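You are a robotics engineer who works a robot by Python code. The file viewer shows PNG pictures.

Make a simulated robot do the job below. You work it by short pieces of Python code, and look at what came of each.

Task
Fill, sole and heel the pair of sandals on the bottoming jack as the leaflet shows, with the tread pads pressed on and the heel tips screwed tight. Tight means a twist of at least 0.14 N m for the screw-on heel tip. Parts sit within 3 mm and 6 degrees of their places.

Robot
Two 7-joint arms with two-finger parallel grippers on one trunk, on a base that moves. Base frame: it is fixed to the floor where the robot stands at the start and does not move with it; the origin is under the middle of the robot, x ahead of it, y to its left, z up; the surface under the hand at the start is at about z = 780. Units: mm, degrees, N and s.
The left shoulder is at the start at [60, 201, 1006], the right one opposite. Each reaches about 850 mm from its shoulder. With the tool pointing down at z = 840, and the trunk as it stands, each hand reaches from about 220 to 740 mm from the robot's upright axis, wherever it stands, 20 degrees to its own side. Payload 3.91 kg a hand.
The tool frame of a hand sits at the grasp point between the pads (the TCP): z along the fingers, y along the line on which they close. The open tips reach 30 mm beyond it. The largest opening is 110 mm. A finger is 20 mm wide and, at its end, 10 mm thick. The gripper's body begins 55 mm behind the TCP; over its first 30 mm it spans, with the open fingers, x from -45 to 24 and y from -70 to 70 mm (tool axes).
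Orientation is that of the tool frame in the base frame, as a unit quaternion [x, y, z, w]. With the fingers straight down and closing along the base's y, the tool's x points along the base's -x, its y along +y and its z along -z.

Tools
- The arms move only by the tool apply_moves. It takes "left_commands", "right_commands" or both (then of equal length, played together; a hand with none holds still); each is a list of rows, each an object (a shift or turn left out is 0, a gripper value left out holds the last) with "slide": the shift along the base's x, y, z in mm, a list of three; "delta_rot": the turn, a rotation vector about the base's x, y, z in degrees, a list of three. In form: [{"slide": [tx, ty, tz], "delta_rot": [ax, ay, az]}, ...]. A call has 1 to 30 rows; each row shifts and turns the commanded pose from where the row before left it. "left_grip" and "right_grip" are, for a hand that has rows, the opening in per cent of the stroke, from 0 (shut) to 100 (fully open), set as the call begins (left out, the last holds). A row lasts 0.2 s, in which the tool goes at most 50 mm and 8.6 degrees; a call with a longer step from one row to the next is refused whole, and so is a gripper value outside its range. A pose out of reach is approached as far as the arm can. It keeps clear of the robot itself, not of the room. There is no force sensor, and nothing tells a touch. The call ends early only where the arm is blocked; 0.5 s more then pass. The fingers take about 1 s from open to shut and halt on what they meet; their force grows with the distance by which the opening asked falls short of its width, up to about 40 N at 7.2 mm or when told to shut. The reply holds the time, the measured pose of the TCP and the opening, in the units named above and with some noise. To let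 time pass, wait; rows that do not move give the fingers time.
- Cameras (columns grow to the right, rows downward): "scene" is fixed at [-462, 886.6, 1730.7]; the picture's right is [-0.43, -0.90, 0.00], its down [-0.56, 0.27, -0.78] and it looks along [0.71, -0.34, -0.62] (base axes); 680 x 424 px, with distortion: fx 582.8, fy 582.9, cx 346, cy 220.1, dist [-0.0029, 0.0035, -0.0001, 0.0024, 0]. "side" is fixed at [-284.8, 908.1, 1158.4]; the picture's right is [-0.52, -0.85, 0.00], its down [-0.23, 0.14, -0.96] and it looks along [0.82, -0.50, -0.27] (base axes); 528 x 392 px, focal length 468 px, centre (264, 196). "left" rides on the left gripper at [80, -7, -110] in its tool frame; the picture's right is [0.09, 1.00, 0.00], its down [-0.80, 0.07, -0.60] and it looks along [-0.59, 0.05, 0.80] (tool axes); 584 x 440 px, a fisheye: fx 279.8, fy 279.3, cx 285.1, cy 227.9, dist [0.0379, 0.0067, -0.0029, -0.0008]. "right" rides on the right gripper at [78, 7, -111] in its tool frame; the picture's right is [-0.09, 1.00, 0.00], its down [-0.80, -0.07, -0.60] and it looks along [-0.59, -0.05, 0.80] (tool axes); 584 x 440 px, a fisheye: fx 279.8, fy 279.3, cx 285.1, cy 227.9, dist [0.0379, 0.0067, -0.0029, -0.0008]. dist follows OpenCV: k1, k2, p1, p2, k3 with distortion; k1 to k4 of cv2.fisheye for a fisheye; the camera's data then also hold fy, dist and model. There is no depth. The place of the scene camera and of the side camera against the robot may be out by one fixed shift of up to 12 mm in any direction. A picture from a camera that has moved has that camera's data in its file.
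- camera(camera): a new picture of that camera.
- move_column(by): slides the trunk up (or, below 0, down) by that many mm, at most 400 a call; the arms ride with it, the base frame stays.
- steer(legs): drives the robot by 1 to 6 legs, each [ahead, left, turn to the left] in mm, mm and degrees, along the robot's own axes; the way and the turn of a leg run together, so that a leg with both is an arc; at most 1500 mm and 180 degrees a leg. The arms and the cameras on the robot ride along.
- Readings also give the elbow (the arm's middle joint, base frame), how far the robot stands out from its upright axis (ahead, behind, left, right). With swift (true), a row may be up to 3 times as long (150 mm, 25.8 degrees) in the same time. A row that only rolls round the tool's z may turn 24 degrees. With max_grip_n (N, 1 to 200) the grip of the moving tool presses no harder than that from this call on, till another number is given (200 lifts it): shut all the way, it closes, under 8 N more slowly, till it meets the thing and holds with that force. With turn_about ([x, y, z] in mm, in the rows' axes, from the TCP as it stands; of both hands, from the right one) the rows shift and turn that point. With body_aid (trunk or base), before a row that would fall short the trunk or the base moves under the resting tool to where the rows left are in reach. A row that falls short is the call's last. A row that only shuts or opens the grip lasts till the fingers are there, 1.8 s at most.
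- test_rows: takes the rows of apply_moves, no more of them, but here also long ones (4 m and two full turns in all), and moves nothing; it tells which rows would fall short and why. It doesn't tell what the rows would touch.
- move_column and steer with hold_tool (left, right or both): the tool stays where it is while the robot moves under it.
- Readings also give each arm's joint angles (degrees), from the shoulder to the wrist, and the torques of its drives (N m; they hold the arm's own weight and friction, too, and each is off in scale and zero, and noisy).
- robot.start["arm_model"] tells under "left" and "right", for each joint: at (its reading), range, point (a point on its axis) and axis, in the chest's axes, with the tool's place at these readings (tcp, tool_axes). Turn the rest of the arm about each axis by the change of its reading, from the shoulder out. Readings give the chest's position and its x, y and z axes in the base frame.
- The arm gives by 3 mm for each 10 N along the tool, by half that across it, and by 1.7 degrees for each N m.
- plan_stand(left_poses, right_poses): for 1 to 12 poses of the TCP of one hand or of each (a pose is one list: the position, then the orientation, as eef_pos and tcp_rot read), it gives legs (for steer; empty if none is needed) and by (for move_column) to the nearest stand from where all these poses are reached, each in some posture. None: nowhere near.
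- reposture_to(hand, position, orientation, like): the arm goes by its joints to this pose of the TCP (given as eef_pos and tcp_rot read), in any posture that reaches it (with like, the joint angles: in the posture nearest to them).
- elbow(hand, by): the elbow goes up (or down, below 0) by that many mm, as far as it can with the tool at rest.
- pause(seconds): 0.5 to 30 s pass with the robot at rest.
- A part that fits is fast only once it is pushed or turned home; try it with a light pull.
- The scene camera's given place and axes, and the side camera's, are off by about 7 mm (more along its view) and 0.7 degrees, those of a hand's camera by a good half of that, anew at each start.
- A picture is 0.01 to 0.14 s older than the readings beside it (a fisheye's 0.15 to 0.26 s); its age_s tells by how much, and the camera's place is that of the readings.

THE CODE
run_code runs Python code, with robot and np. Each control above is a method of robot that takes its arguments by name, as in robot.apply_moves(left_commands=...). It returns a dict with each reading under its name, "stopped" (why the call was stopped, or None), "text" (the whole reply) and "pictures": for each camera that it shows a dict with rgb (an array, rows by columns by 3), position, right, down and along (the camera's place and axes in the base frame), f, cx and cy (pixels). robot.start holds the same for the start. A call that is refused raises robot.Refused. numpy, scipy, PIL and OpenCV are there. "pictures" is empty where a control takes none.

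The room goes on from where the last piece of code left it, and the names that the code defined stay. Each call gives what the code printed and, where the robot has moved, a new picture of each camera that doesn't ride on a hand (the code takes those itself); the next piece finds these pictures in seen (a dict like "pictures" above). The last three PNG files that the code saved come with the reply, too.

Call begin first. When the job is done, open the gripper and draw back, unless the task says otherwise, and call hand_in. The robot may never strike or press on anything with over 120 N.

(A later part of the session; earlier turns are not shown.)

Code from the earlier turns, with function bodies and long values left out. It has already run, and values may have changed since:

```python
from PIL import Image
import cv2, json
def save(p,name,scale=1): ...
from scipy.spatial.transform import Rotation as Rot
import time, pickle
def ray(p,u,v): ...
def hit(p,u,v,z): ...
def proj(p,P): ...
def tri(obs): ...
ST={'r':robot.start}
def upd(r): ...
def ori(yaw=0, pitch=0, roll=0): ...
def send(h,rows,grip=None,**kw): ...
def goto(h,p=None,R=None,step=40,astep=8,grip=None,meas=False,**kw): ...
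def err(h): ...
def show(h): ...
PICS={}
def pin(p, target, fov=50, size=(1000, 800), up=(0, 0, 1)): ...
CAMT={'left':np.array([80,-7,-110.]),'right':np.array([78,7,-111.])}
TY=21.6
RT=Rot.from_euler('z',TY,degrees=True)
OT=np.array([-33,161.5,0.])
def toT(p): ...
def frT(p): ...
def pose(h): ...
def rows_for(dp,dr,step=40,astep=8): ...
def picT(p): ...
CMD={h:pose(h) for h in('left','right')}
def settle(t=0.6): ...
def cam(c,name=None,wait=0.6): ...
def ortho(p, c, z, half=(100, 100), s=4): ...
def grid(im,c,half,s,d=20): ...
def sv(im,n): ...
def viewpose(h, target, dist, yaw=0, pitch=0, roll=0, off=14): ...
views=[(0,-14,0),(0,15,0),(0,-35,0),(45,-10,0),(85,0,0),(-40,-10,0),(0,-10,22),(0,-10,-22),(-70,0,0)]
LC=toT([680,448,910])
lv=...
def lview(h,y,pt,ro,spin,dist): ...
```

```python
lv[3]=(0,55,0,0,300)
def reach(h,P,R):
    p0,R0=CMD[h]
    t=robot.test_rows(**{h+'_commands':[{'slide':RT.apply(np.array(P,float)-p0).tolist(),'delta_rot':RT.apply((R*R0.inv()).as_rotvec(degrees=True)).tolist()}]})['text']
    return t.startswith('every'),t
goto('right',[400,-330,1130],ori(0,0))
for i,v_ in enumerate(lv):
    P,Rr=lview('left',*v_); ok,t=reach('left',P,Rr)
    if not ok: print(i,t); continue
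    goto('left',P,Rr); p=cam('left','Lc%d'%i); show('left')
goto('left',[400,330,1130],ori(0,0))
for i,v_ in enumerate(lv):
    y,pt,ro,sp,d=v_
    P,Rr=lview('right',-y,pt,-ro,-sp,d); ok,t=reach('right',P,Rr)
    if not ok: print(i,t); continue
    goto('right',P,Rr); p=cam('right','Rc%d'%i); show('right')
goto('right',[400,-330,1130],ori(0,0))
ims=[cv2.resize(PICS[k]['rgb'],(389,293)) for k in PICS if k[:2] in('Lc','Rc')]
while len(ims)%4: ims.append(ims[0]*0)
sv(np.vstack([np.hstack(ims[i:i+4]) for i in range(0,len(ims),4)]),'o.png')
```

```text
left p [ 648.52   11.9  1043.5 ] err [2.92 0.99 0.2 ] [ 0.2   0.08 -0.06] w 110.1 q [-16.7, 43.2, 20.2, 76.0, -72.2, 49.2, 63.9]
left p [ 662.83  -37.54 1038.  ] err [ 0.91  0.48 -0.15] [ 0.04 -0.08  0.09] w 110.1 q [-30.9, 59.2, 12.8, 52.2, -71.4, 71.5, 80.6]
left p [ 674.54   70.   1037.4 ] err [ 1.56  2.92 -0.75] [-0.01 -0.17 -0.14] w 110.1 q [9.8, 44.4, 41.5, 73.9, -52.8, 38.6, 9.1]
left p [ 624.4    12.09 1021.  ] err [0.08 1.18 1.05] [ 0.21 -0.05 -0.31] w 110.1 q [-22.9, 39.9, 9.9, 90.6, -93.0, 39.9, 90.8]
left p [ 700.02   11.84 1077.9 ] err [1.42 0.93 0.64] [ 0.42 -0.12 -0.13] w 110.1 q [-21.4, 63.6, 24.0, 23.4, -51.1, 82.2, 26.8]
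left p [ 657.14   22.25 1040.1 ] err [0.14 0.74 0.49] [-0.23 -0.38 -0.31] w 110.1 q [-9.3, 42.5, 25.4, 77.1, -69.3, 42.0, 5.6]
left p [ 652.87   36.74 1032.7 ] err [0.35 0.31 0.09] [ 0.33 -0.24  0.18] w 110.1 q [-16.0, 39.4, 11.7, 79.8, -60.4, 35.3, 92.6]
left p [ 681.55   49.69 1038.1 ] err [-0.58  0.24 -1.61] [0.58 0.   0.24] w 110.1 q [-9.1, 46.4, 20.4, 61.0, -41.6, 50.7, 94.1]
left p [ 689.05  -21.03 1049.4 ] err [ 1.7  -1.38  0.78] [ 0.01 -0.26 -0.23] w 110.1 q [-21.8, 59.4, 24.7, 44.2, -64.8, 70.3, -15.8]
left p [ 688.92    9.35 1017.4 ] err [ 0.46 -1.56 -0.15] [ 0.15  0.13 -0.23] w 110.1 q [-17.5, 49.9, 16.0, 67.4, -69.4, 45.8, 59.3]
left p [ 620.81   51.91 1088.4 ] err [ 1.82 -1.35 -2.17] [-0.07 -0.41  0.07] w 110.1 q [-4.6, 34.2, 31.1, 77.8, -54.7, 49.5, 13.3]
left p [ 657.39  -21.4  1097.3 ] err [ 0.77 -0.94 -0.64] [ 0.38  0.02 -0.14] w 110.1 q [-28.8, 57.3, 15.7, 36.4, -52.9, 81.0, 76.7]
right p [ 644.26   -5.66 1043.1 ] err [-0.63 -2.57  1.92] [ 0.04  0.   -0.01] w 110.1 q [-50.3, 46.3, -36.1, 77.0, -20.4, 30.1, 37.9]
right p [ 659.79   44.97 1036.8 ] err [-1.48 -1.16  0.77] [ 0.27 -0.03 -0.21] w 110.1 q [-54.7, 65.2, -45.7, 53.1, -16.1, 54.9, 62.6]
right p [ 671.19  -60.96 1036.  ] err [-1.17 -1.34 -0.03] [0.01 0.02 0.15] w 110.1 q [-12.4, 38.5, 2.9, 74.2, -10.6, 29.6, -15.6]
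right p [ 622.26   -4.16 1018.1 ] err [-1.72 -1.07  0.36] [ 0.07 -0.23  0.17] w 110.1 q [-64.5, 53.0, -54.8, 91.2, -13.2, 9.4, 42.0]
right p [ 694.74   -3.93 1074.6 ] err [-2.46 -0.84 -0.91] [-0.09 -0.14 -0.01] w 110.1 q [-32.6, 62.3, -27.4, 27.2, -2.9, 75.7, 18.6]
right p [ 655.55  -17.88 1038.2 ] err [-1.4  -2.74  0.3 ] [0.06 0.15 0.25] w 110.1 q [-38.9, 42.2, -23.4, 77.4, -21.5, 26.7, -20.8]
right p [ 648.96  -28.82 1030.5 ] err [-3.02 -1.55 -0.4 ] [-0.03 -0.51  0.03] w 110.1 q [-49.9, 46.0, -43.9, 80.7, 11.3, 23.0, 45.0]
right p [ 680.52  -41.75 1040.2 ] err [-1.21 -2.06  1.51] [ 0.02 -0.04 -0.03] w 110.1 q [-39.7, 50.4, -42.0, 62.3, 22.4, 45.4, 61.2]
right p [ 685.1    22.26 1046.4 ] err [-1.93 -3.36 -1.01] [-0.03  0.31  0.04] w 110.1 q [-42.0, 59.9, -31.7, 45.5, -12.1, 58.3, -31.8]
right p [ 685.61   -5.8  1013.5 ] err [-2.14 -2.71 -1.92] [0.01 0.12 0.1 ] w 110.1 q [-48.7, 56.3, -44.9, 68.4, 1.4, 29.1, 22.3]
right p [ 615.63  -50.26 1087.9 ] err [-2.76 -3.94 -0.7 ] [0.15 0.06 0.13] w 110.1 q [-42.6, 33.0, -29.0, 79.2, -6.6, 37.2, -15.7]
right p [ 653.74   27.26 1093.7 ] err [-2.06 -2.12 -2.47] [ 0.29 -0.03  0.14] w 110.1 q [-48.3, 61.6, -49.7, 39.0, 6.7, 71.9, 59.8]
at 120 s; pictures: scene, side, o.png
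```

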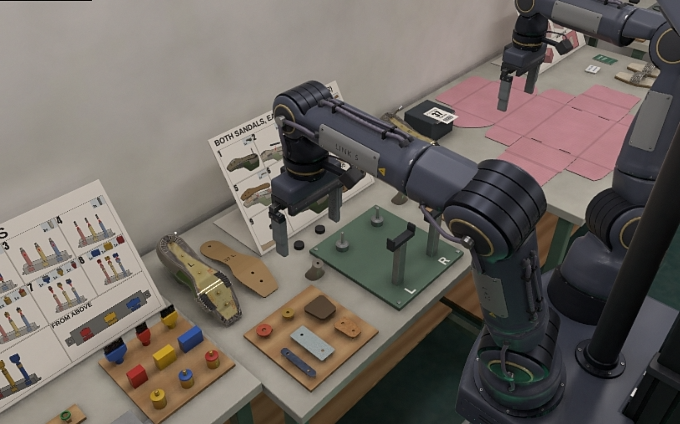

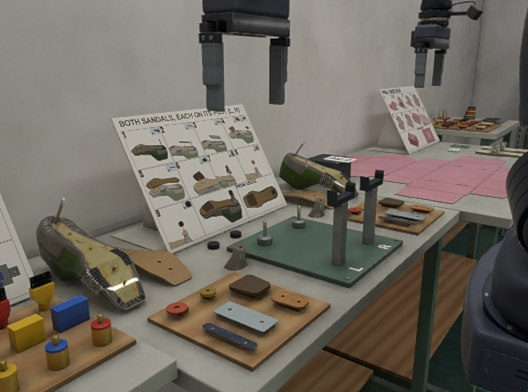

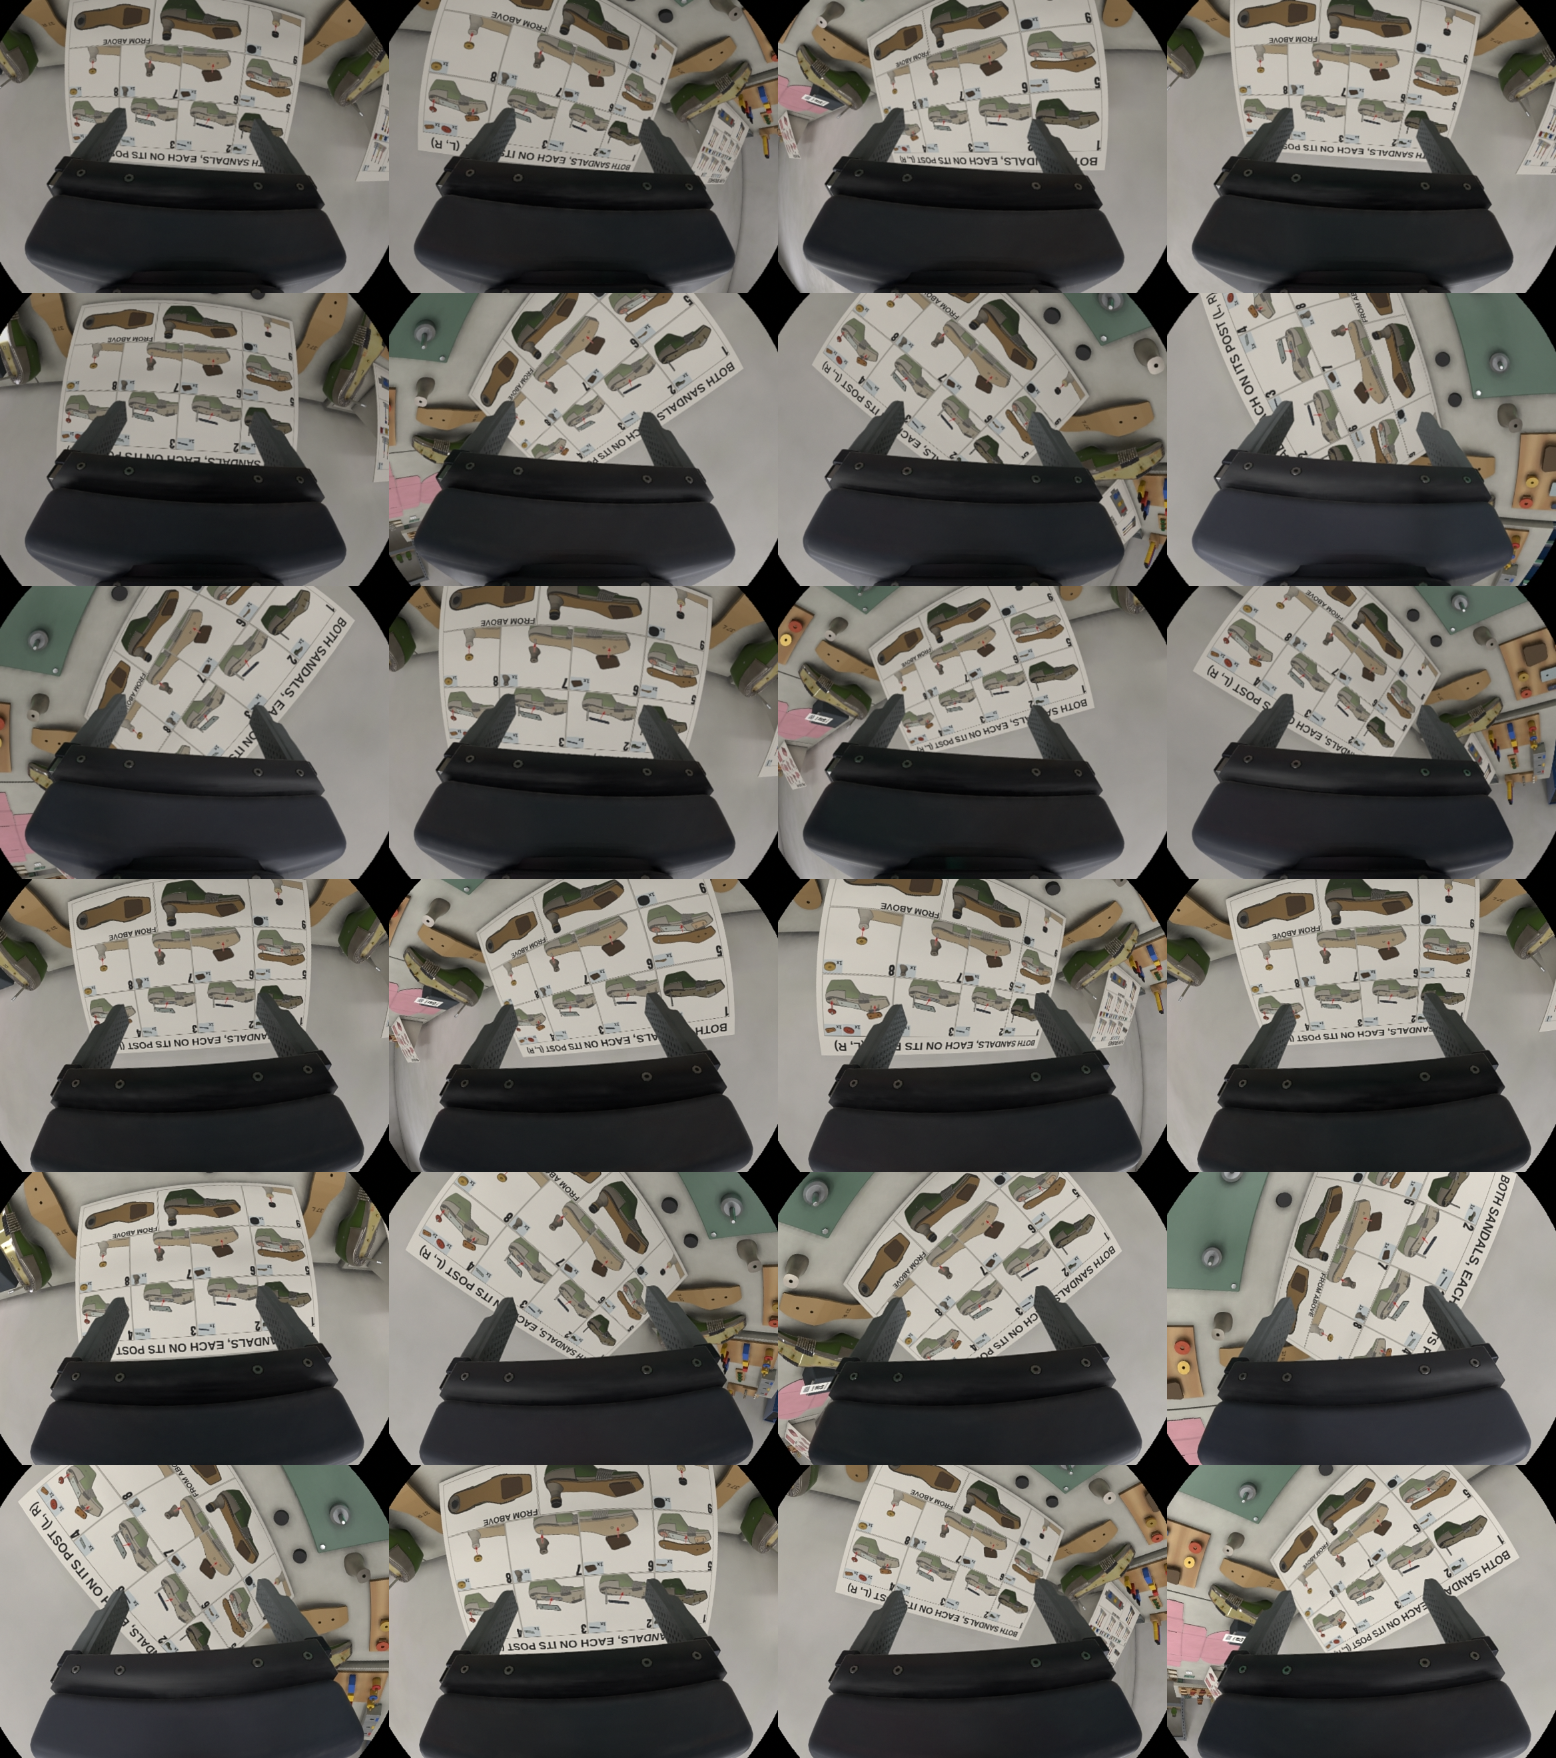

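```python
from scipy.optimize import least_squares
from scipy.sparse import lil_matrix
def mkmask(h):
    m=np.full((440,584),255,np.uint8)
    if h=='left': poly=[(0,440),(30,330),(66,268),(88,230),(104,230),(140,180),(158,178),(176,157),(194,158),(196,196),(172,240),(392,253),(370,208),(378,174),(398,175),(412,198),(426,200),(462,256),(478,260),(495,310),(540,380),(584,440)]
    else: poly=[(0,440),(35,380),(70,320),(92,275),(106,272),(140,211),(156,205),(170,183),(192,183),(199,218),(172,280),(410,262),(380,206),(380,168),(402,166),(420,192),(438,193),(478,254),(492,255),(515,315),(560,390),(584,440)]
    cv2.fillPoly(m,[np.array(poly,np.int32)],0)
    yy,xx=np.mgrid[:440,:584]; m[np.hypot(xx-285,yy-228)>310]=0; m[:3]=0
    return m
MASK={h:mkmask(h) for h in('left','right')}
keys=[k for k in PICS if k[:2] in('Lc','Rc')]
def camR(p): return Rot.from_matrix(np.stack([p['right'],p['down'],p['along']],1))
def setpose(p,pos,R):
    q=dict(p);M=R.as_matrix();q['position']=np.array(pos);q['right']=M[:,0];q['down']=M[:,1];q['along']=M[:,2];return q
def plane_pts(pl,U,V):
    o,Rp=pl; return o+Rp.apply(np.stack([U,V,0*U],-1).reshape(-1,3)).reshape(U.shape+(3,))
S=1.5
UU,VV=np.meshgrid((np.arange(720)-360)/S,(np.arange(540)-270)/S)
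def rect(p,pl):
    m=proj(p,plane_pts(pl,UU,VV)).astype(np.float32)
    g=cv2.cvtColor(p['rgb'],cv2.COLOR_RGB2GRAY)
    return cv2.remap(g,m[...,0],m[...,1],cv2.INTER_CUBIC),cv2.remap(MASK[p['hand']],m[...,0],m[...,1],cv2.INTER_NEAREST)
t31=np.radians(31)
PL=(LC.copy(),Rot.from_matrix(np.array([[0,-1,0],[-np.sin(t31),0,-np.cos(t31)],[np.cos(t31),0,-np.sin(t31)]]).T))
sift=cv2.SIFT_create()
RS={k:rect(PICS[k],PL) for k in keys}
F={k:sift.detectAndCompute(*RS[k]) for k in keys}
bf=cv2.BFMatcher()
pts=[]
for a,b in [('Lc1','Lc2'),('Lc10','Lc11'),('Rc1','Rc2'),('Lc4','Lc3'),('Rc10','Rc11')]:
    for m,n in bf.knnMatch(F[a][1],F[b][1],k=2):
        if m.distance<0.6*n.distance:
            o=[]
            for k,kp in((a,F[a][0][m.queryIdx]),(b,F[b][0][m.trainIdx])):
                P=plane_pts(PL,np.array([(kp.pt[0]-360)/S]),np.array([(kp.pt[1]-270)/S]))[0]
                o.append((PICS[k],*proj(PICS[k],P)))
            X,e=tri(o)
            if np.abs(e).max()<3: pts.append(X)
pts=np.array(pts);c=np.median(pts,0)
for _ in range(4):
    n=np.linalg.svd(pts-pts.mean(0))[2][2];d=(pts-pts.mean(0))@n;pts=pts[np.abs(d)<2.5*d.std()]
n*=np.sign(n[0]);print(len(pts),n,d.std(),(pts.mean(0)-LC)@n)
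u=np.cross(n,[0,0,1.]);u/=np.linalg.norm(u);v=np.cross(n,u)
PL=(LC+n*((pts.mean(0)-LC)@n),Rot.from_matrix(np.stack([u,v,n],1)))
RS={k:rect(PICS[k],PL) for k in keys}
sv(np.vstack([np.hstack([RS[k][0]&RS[k][1] for k in kk]) for kk in(('Lc1','Lc10'),('Rc1','Rc7'))]),'o.png')
```

```text
938 [ 0.05 -0.15  0.99] 64.42526480751151 18.43205978743131
at 120 s; pictures: o.png
```

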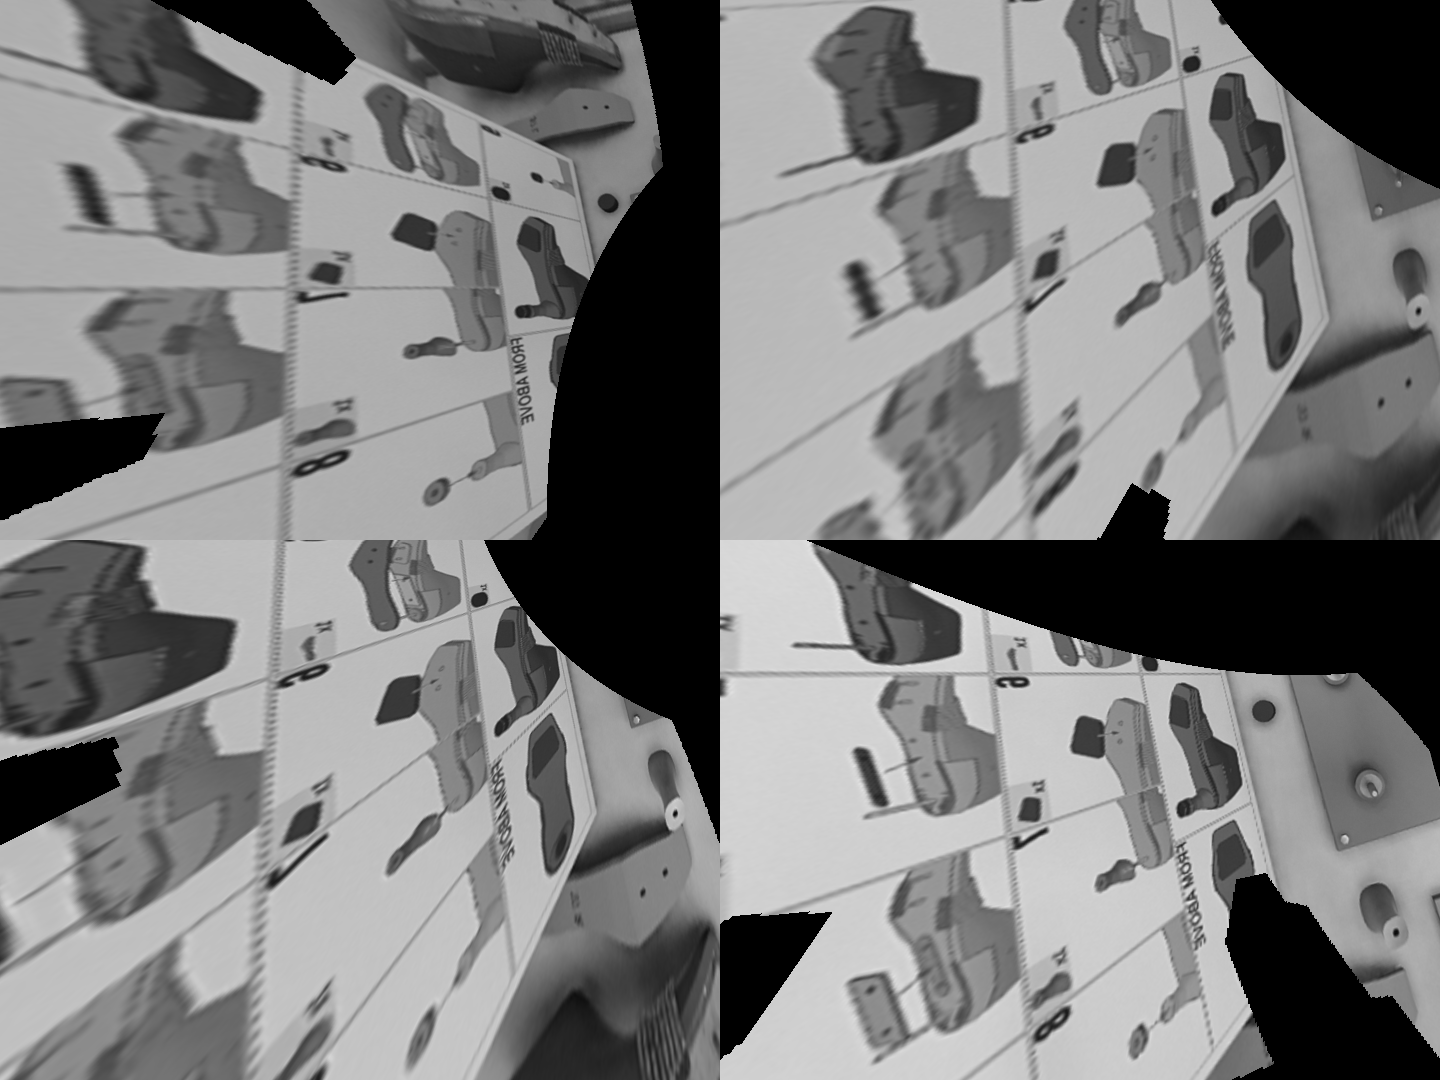

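```python
n0=np.array([np.cos(t31),0,-np.sin(t31)])
pts=pts[(np.abs((pts-LC)@n0)<25)&(np.abs(pts[:,1])<190)&(pts[:,2]>810)&(pts[:,2]<1030)]
for _ in range(4):
    n=np.linalg.svd(pts-pts.mean(0))[2][2];d=(pts-pts.mean(0))@n;pts=pts[np.abs(d)<2.5*d.std()]
n*=np.sign(n[0]);print(len(pts),n,d.std(),(pts.mean(0)-LC)@n)
u=np.cross(n,[0,0,1.]);u/=np.linalg.norm(u);v=np.cross(n,u)
PL=(LC+n*((pts.mean(0)-LC)@n),Rot.from_matrix(np.stack([u,v,n],1)))
RS={k:rect(PICS[k],PL) for k in keys}
sv(np.vstack([np.hstack([RS[k][0]&RS[k][1] for k in kk]) for kk in(('Lc1','Lc10'),('Rc1','Rc7'))]),'o.png')
```

```text
779 [ 0.86 -0.01 -0.52] 4.072971608549926 12.798705531657527
at 120 s; pictures: o.png
```

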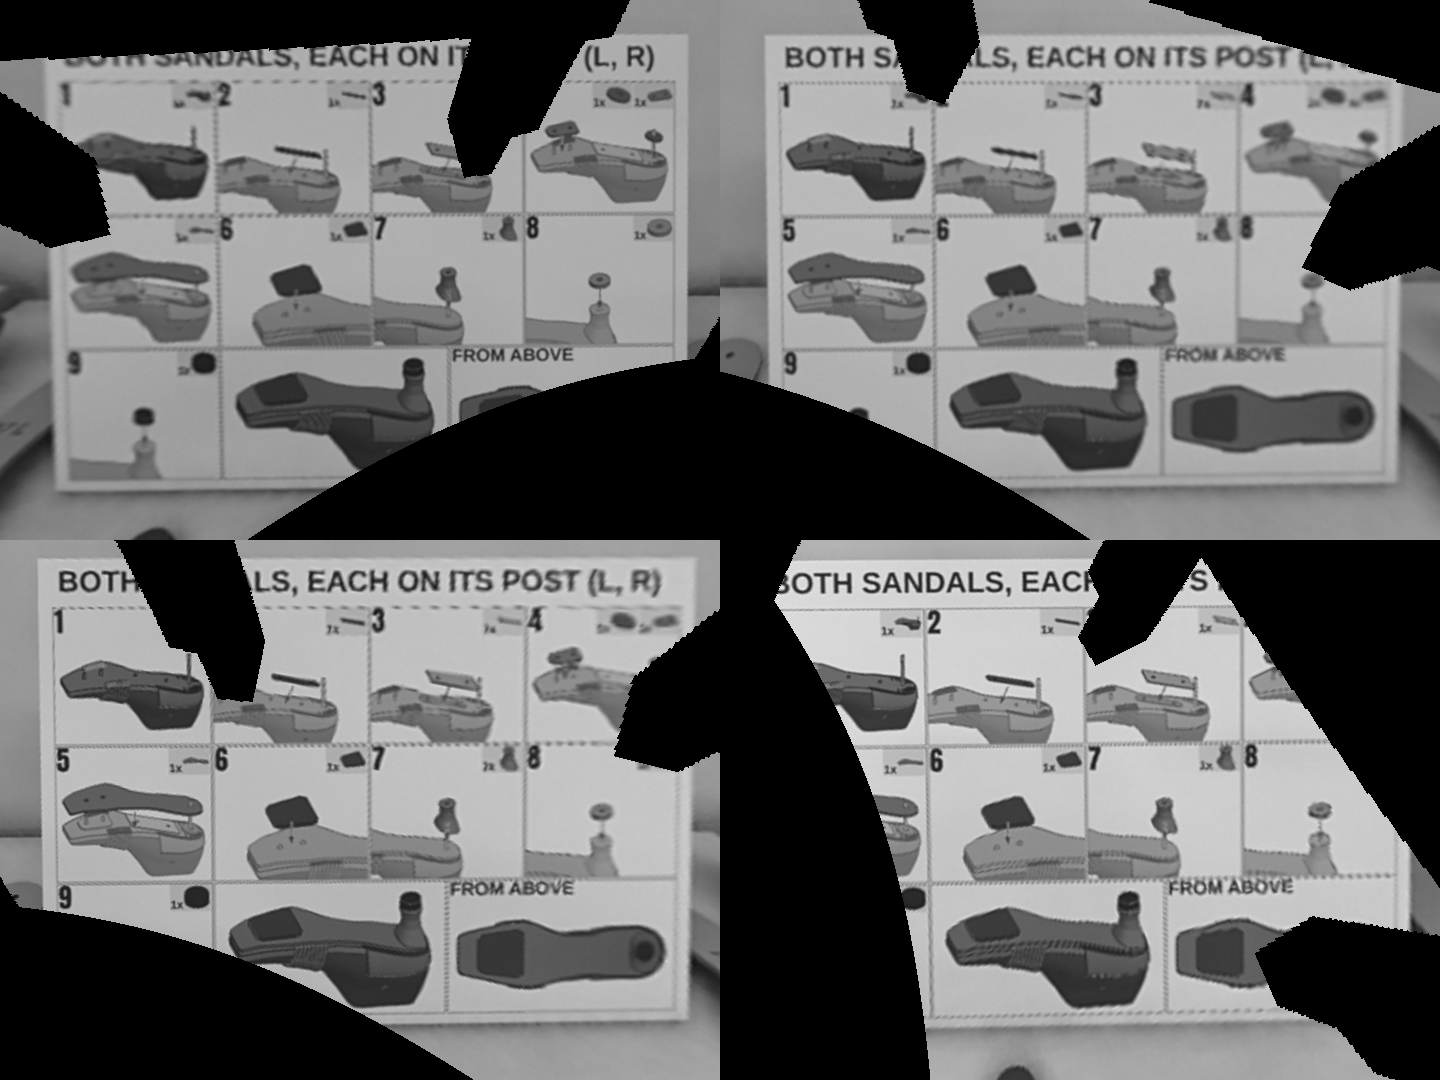

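```python
def subpk(res):
    _,mx,_,(x,y)=cv2.minMaxLoc(res)
    if x<1 or y<1 or x>res.shape[1]-2 or y>res.shape[0]-2: return None
    g=np.array([res[y,x+1]-res[y,x-1],res[y+1,x]-res[y-1,x]])/2
    H=np.array([[res[y,x+1]-2*res[y,x]+res[y,x-1],(res[y+1,x+1]-res[y+1,x-1]-res[y-1,x+1]+res[y-1,x-1])/4],[0,res[y+1,x]-2*res[y,x]+res[y-1,x]]]);H[1,0]=H[0,1]
    try:d=-np.linalg.solve(H,g)
    except Exception: return None
    if np.abs(d).max()>1.2:return None
    return x+d[0],y+d[1],mx
def match_all(ref,refm,RS,CP,sr,hw=14):
    mm=np.zeros_like(refm);mm[50:470,65:665]=255
    cs=cv2.goodFeaturesToTrack(cv2.GaussianBlur(ref,(0,0),1.5),130,0.02,20,mask=cv2.erode(refm,np.ones((33,33),np.uint8))&mm,blockSize=15)[:,0].astype(int)
    obs=[]
    for j,(x,y) in enumerate(cs):
        T=ref[y-hw:y+hw+1,x-hw:x+hw+1]
        for i,k in enumerate(keys):
            im,m=RS[k]
            if y-hw-sr<0 or m[y-hw-4:y+hw+5,x-hw-4:x+hw+5].min()==0: continue
            r=subpk(cv2.matchTemplate(im[y-hw-sr:y+hw+sr+1,x-hw-sr:x+hw+sr+1],T,cv2.TM_CCOEFF_NORMED))
            if r is None or r[2]<0.85: continue
            P=plane_pts(PL,np.array([(x+r[0]-sr-360)/S]),np.array([(y+r[1]-sr-270)/S]))[0]
            obs.append((i,j,*proj(CP[k],P)))
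    return (cs-[360,270])/S,np.array(obs)
def BA(uv0,obs,CP,intr=False):
    n=len(keys);m=len(uv0);I=obs[:,0].astype(int);J=obs[:,1].astype(int)
    def unpack(x):
        C={}
        for i,k in enumerate(keys):
            C[k]=setpose(CP[k],CP[k]['position']+x[6*i:6*i+3],Rot.from_rotvec(x[6*i+3:6*i+6]/200)*camR(CP[k]))
            if intr:
                z=x[-6:-3] if k[0]=='L' else x[-3:]
                C[k]['f']=279.8+z[0];C[k]['fy']=279.3+z[0];C[k]['cx']=285.1+z[1];C[k]['cy']=227.9+z[2]
        return C,uv0+x[6*n:6*n+2*m].reshape(m,2)
    def f(x):
        C,uv=unpack(x);P=plane_pts(PL,uv[:,0],uv[:,1]);r=np.zeros((len(obs),2))
        for i,k in enumerate(keys): s=I==i; r[s]=proj(C[k],P[J[s]])-obs[s,2:]
        return np.r_[r.ravel(),0.01*x[6*n:6*n+2*m]]
    N=6*n+2*m+(6 if intr else 0);sp=lil_matrix((2*len(obs)+2*m,N))
    for q,(i,j) in enumerate(zip(I,J)):
        sp[2*q:2*q+2,6*i:6*i+6]=1;sp[2*q:2*q+2,6*n+2*j:6*n+2*j+2]=1
    if intr: sp[:2*len(obs),-6:]=1
    for q in range(2*m):sp[2*len(obs)+q,6*n+q]=1
    s=least_squares(f,np.zeros(N),jac_sparsity=sp,loss='soft_l1',f_scale=0.3,max_nfev=40,tr_options=dict(atol=1e-10,btol=1e-10))
    r=s.fun[:2*len(obs)];print('n',len(obs),'rms',r.std(),'med',np.median(np.abs(r)),s.x[-6:] if intr else '')
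    return unpack(s.x)[0]
t0=time.time()
CP={k:PICS[k] for k in keys}
uv0,obs=match_all(*RS['Lc10'],RS,CP,22); CP=BA(uv0,obs,CP)
RS={k:rect(CP[k],PL) for k in keys}
W=sum((RS[k][1]>0).astype(float) for k in keys);ref=(sum(RS[k][0]*(RS[k][1]>0).astype(float) for k in keys)/np.maximum(W,1)).astype(np.uint8)
uv0,obs=match_all(ref,((W>2)*255).astype(np.uint8),RS,CP,4); CP=BA(uv0,obs,CP)
CPi=BA(uv0,obs,CP,True)
sv(ref,'o.png');print(time.time()-t0)
```

```text
n 2301 rms 0.23098023672054296 med 0.042989428812802544 
n 2229 rms 0.04591047958483152 med 0.025838349802825178 
n 2229 rms 0.04520207014628552 med 0.024910983696187827 [-0.01  0.43  0.73  0.13  0.38  0.8 ]
13.780336856842041
at 120 s; pictures: o.png
```

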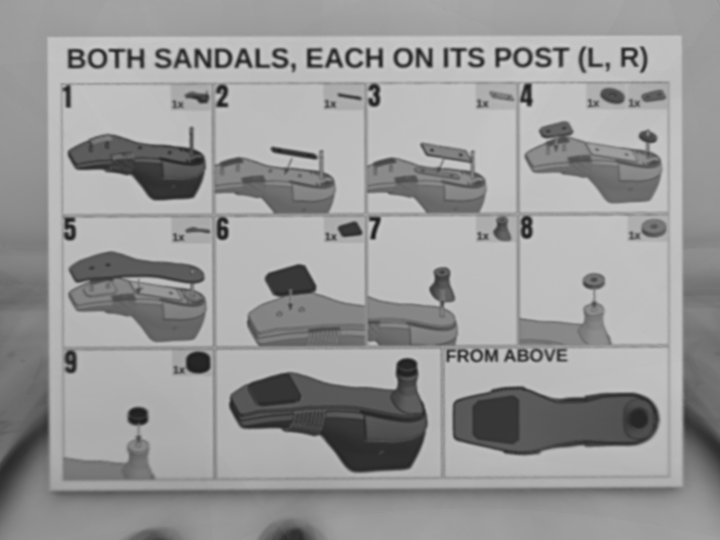

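```python
def nomcam(h):
    if h=='left': r,d,a=[0.0868,0.9962,0.0],None,[-0.5936,0.0519,0.8031]
    else: r,d,a=[-0.0893,0.996,0.0],None,[-0.59,-0.0529,0.8]
    return r,a
# nominal camera rotation in tool from data
RCT={}
for h in('left','right'):
    RCT[h]=Rot.concatenate([PICS[k]['tcp'][1].inv()*camR(PICS[k]) for k in keys if PICS[k]['hand']==h]).mean()
    ps=np.array([PICS[k]['tcp'][1].inv().apply(PICS[k]['position']-PICS[k]['tcp'][0]) for k in keys if PICS[k]['hand']==h])
    print(h,np.round(RCT[h].as_matrix().T,4).tolist(),ps.mean(0),ps.std(0))
def src(p,s):
    h=p['hand']
    if s=='cam':
        R=camR(p)*RCT[h].inv(); return p['position']-R.apply(CAMT[h]),R
    if s=='avg':
        a=src(p,'cam');b=p['tcp'];return (a[0]+b[0])/2,a[1]
    return p[s]
def handeye(s,C,verbose=False):
    def f(x):
        out=[]
        for k in keys:
            h=PICS[k]['hand'];o=7 if h=='left' else 16
            P,R=src(PICS[k],s)
            cp=P+R.apply(CAMT[h]+x[o:o+3])+(x[o+6:o+9] if h=='right' else 0);cR=R*Rot.from_rotvec(x[o+3:o+6],degrees=True)*RCT[h]
            G=Rot.from_rotvec(x[3:6],degrees=True)
            tp=LC+x[:3]+(1+x[6]/100)*G.apply(C[k]['position']-LC);tR=G*camR(C[k])
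            out.append(np.r_[tp-cp,5*(tR*cR.inv()).as_rotvec(degrees=True)])
        return np.r_[np.array(out).ravel(),x[13:16],0.01*x[22:25]]
    r=least_squares(f,np.zeros(25));e=r.fun[:6*len(keys)].reshape(-1,6);e[:,3:]/=5
    cov=np.sqrt(np.diag(np.linalg.inv(r.jac.T@r.jac)))*r.fun.std()
    print(s,'rms',e.std(0),'scale%',r.x[6].round(2),'\n  L',r.x[7:13],'+-',cov[7:13],'\n  R',r.x[16:22],'+-',cov[16:22],'Roff',r.x[22:25])
    if verbose:print(e)
    return r.x
for s in('cam','tcp','avg','cmd'): X=handeye(s,CPi,s in('cam',))
```

```text
left [[0.0878, 0.9961, 0.0002], [-0.8008, 0.0707, -0.5947], [-0.5925, 0.0521, 0.8039]] [  79.8    -7.64 -110.12] [0.71 0.94 0.88]
right [[-0.0876, 0.9962, -0.0005], [-0.8012, -0.0707, -0.5942], [-0.5919, -0.0517, 0.8044]] [  78.3     7.15 -111.38] [0.84 0.82 0.6 ]
cam rms [0.46 0.52 0.48 0.07 0.06 0.06] scale% -0.94 
  L [-7.22  1.3  -2.05 -0.05 -0.06 -0.28] +- [0.24 0.18 0.89 0.03 0.03 0.05] 
  R [-3.95 -1.09  6.83 -0.23 -0.12 -0.07] +- [0.25 0.18 0.86 0.03 0.03 0.05] Roff [ 0.33 -0.27 -0.47]
[[ 0.52 -0.06 -0.42  0.02  0.02 -0.03]
 [ 0.19 -0.23 -0.12  0.   -0.03  0.04]
 [-0.12  0.43  0.68 -0.11 -0.03  0.07]
 [ 0.31  0.7   0.21  0.02 -0.02  0.11]
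 [-0.36 -0.15  0.27 -0.06  0.01 -0.08]
 [-0.33  0.28 -0.17 -0.07 -0.05  0.08]
 [-0.06 -0.26 -0.43  0.04 -0.03  0.06]
 [ 0.02 -0.18  0.63 -0.03 -0.09 -0.08]
 [ 0.24 -0.85 -0.28  0.1   0.1   0.  ]
 [ 0.74  1.25  0.01 -0.01  0.12 -0.01]
 [-0.63 -0.61 -0.38 -0.09 -0.05 -0.03]
 [-0.51 -0.32 -0.01  0.09  0.09 -0.07]
 [ 0.89 -0.08 -0.63 -0.01 -0.05  0.07]
 [-0.89 -0.26 -0.24 -0.18  0.02  0.03]
 [-0.38  0.66  0.41  0.07  0.09  0.01]
 [-0.41  0.82 -0.28  0.02 -0.03 -0.01]
 [ 0.69  0.78 -0.01  0.02  0.07 -0.08]
 [ 0.3  -0.49  0.73 -0.12  0.04 -0.02]
 [-0.2  -0.06 -0.72  0.01 -0.01  0.01]
 [-0.31 -0.12 -0.18  0.01  0.02 -0.08]
 [-0.42 -0.51  0.28  0.01  0.01  0.  ]
 [ 0.21  0.14  0.58 -0.03  0.08 -0.12]
 [ 0.02 -0.27 -0.91  0.05 -0.04  0.06]
 [ 0.5  -0.61  0.96 -0.02 -0.08  0.04]]
tcp rms [0.62 0.48 0.87 0.06 0.08 0.09] scale% -1.38 
  L [-6.94  0.65 -1.13  0.   -0.07 -0.23] +- [0.33 0.25 1.24 0.04 0.04 0.07] 
  R [-4.04 -1.07  7.1  -0.17 -0.13 -0.02] +- [0.34 0.25 1.2  0.04 0.04 0.07] Roff [-0.26 -0.09 -1.4 ]
avg rms [0.39 0.4  0.52 0.06 0.06 0.06] scale% -1.12 
  L [-7.06  0.88 -1.59 -0.05 -0.07 -0.28] +- [0.22 0.16 0.8  0.02 0.02 0.04] 
  R [-3.94 -1.18  6.75 -0.22 -0.13 -0.07] +- [0.22 0.16 0.78 0.02 0.02 0.04] Roff [ 0.21 -0.17 -1.08]
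cmd rms [0.63 1.13 0.73 0.14 0.12 0.12] scale% -0.59 
  L [-6.24  1.57 -4.94 -0.15 -0.32 -0.14] +- [0.43 0.32 1.57 0.05 0.05 0.09] 
  R [-2.47 -1.22  5.69 -0.35 -0.21 -0.11] +- [0.44 0.32 1.53 0.05 0.05 0.09] Roff [-3.89 -1.71  1.13]
at 120 s; pictures: none, as the robot has not moved
```

```python
X=handeye('avg',CPi)
HE={'left':(CAMT['left']+X[7:10],Rot.from_rotvec(X[10:13],degrees=True)*RCT['left']),'right':(CAMT['right']+X[16:19],Rot.from_rotvec(X[19:22],degrees=True)*RCT['right'])}
def calib(p):
    h=p['hand']
    if 'T' not in p: p['T']=src(p,'avg')
    P,R=p['T']; q=setpose(p,P+R.apply(HE[h][0]),R*HE[h][1])
    q['cx']=285.5;q['cy']=228.65;q['f']=279.85;q['fy']=279.35
    return q
for k in list(PICS):
    if k[:2] in('Lc','Rc','Lt'): PICS[k]=calib(PICS[k])
def cam(c,name=None,wait=0.6):
    if wait: settle(wait)
    p=picT(robot.camera(camera=c)['pictures'][c])
    if c in('left','right'):
        p['tcp']=pose(c); p['hand']=c; p['cmd']=CMD[c]; p['q']=ST['r'][c+'_joint angles']; p['w']=ST['r'][c+'_gripper_width']
        p=calib(p)
    if name:PICS[name]=p
    return p
def toolcam(p):
    return setpose(p,*HE[p['hand']])
def crop(p,box,s=4,lines=(),pts=(),gain=1.0):
    x0,y0,x1,y1=box
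    M=np.array([[s,0,-x0*s],[0,s,-y0*s]],float)
    im=cv2.warpAffine(p['rgb'],M,(int((x1-x0)*s),int((y1-y0)*s)),flags=cv2.INTER_CUBIC)
    if gain!=1: im=np.clip(im*float(gain),0,255).astype(np.uint8)
    for L_ in lines:
        q=(proj(p,L_)-[x0,y0])*s; cv2.polylines(im,[(q*16).astype(np.int32)],False,(0,255,0),1,cv2.LINE_AA,4)
    for P in pts:
        q=(proj(p,P)-[x0,y0])*s; cv2.circle(im,tuple((q*16).astype(int)),32,(255,0,0),1,cv2.LINE_AA,4)
    return im
def seg(pts,n=8):
    pts=np.array(pts,float);return np.vstack([np.linspace(a,b,n) for a,b in zip(pts[:-1],pts[1:])])
def fingers(w):
    out=[]
    for s in(-1,1):
        y=s*w/2;y2=s*(w/2+10)
        out+= [seg([[10,y,-55],[10,y,30],[-10,y,30],[-10,y,-55]]),seg([[10,y,30],[10,y2,30],[10,y2,0]])]
    return out
for h,k in(('left','Lc0'),('right','Rc0')):
    m=np.median([PICS[kk]['rgb'] for kk in keys if kk[0]==k[0]],0).astype(np.uint8)
    t=toolcam(PICS[k]);t['rgb']=m
    sv(crop(t,(90,130,490,300),4,fingers(110),gain=1.5),h+'.png')
```

```text
avg rms [0.39 0.4  0.52 0.06 0.06 0.06] scale% -1.12 
  L [-7.06  0.88 -1.59 -0.05 -0.07 -0.28] +- [0.22 0.16 0.8  0.02 0.02 0.04] 
  R [-3.94 -1.18  6.75 -0.22 -0.13 -0.07] +- [0.22 0.16 0.78 0.02 0.02 0.04] Roff [ 0.21 -0.17 -1.08]
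at 120 s; pictures: left.png, right.png
```

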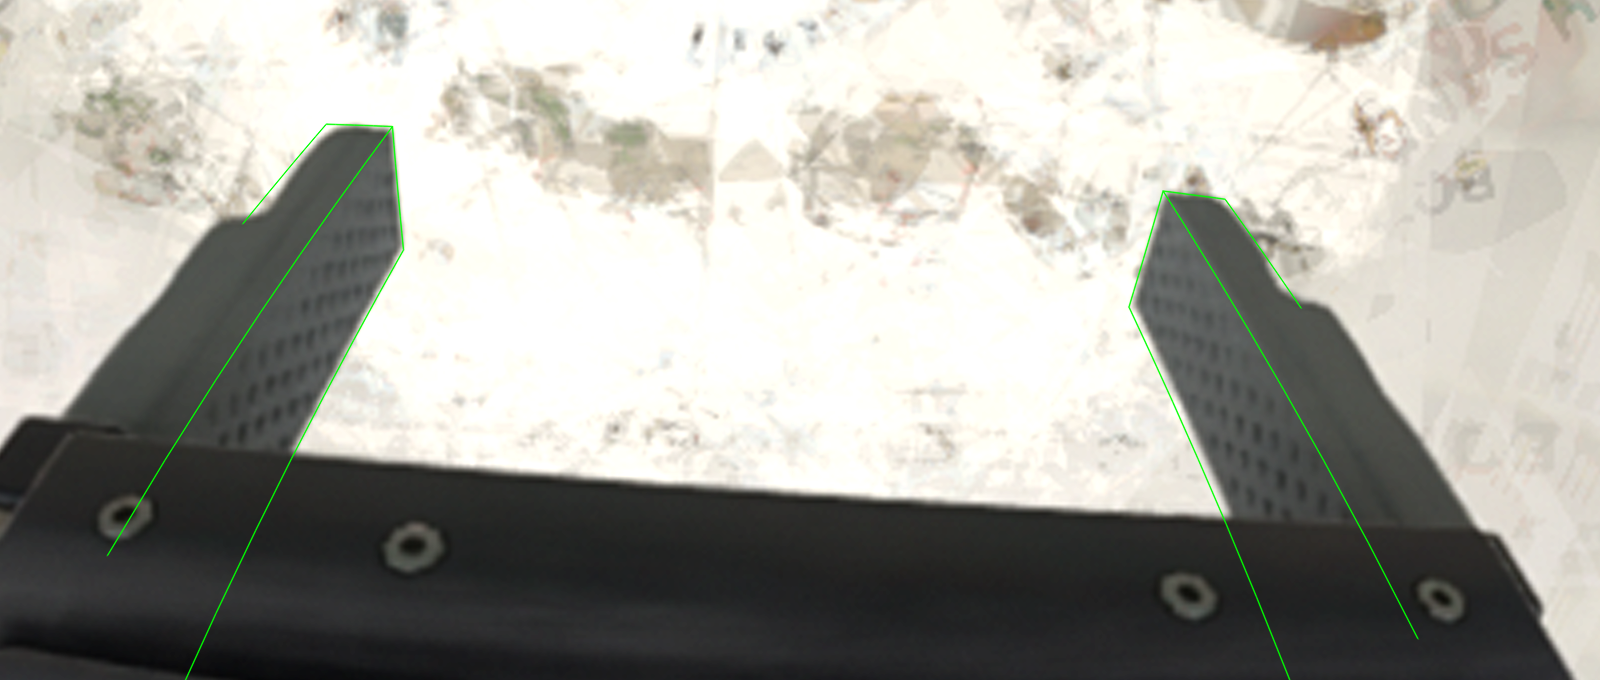

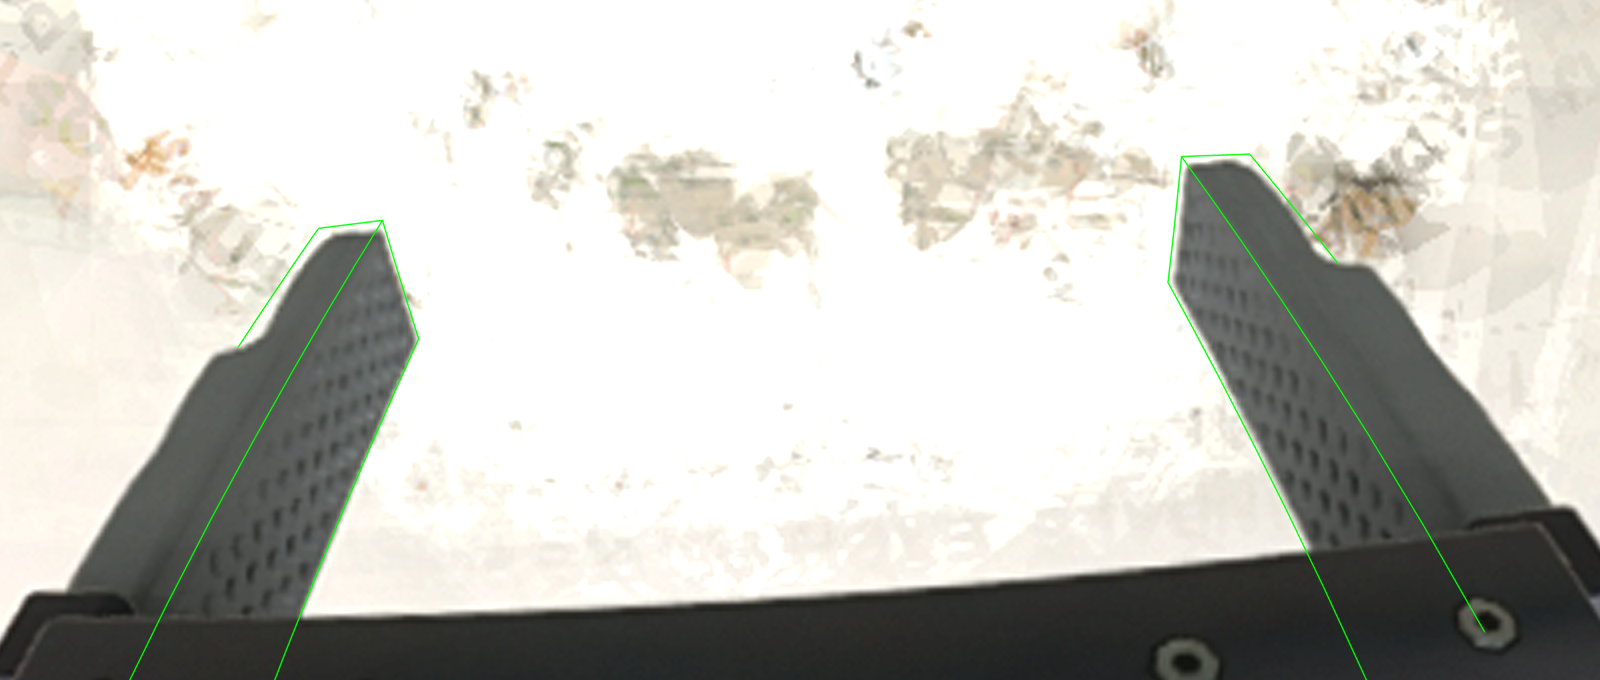

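```python
def look(h,name,target,dist,yaw=0,pitch=0,roll=0,off=14,zmin=900):
    P,Rr=viewpose(h,target,dist,yaw,pitch,roll,off)
    if P[2]<zmin: print(name,'too low',P);return
    ok,t=reach(h,P,Rr)
    if not ok: print(name,P,t);return
    goto(h,P,Rr); return cam(h,name)
look('left','Ls0',[640,350,830],270,0,5,zmin=980)
look('left','Ls1',[640,350,830],270,0,30,zmin=960)
look('left','Ls2',[640,350,830],280,50,30,zmin=960)
look('left','Ls3',[640,370,830],280,-45,30,zmin=960)
look('left','Lh0',[590,130,800],290,0,-8,zmin=950)
for k in('Ls0','Ls1','Ls2','Ls3','Lh0'):
    if k in PICS: print(k,PICS[k]['T'][0])
def mont(ks,s=2,rows=270,n=2):
    ims=[cv2.resize(PICS[k]['rgb'][:rows][::-1,::-1],None,fx=s,fy=s,interpolation=cv2.INTER_CUBIC) for k in ks if k in PICS]
    while len(ims)%n: ims.append(ims[0]*0)
    return np.vstack([np.hstack(ims[i:i+n]) for i in range(0,len(ims),n)])
sv(mont(['Ls0','Ls1'],2.5,n=1),'a.png');sv(mont(['Ls2','Ls3'],2.5,n=1),'b.png');sv(mont(['Lh0'],2.5,n=1),'c.png')
```

```text
Ls0 [643.41 357.69 981.65]
Ls1 [576.89 356.75 968.75]
Ls2 [591.33 299.63 975.97]
Ls3 [597.18 423.54 974.55]
Lh0 [623.29 136.26 967.66]
at 135 s; pictures: scene, side, a.png, b.png, c.png
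```

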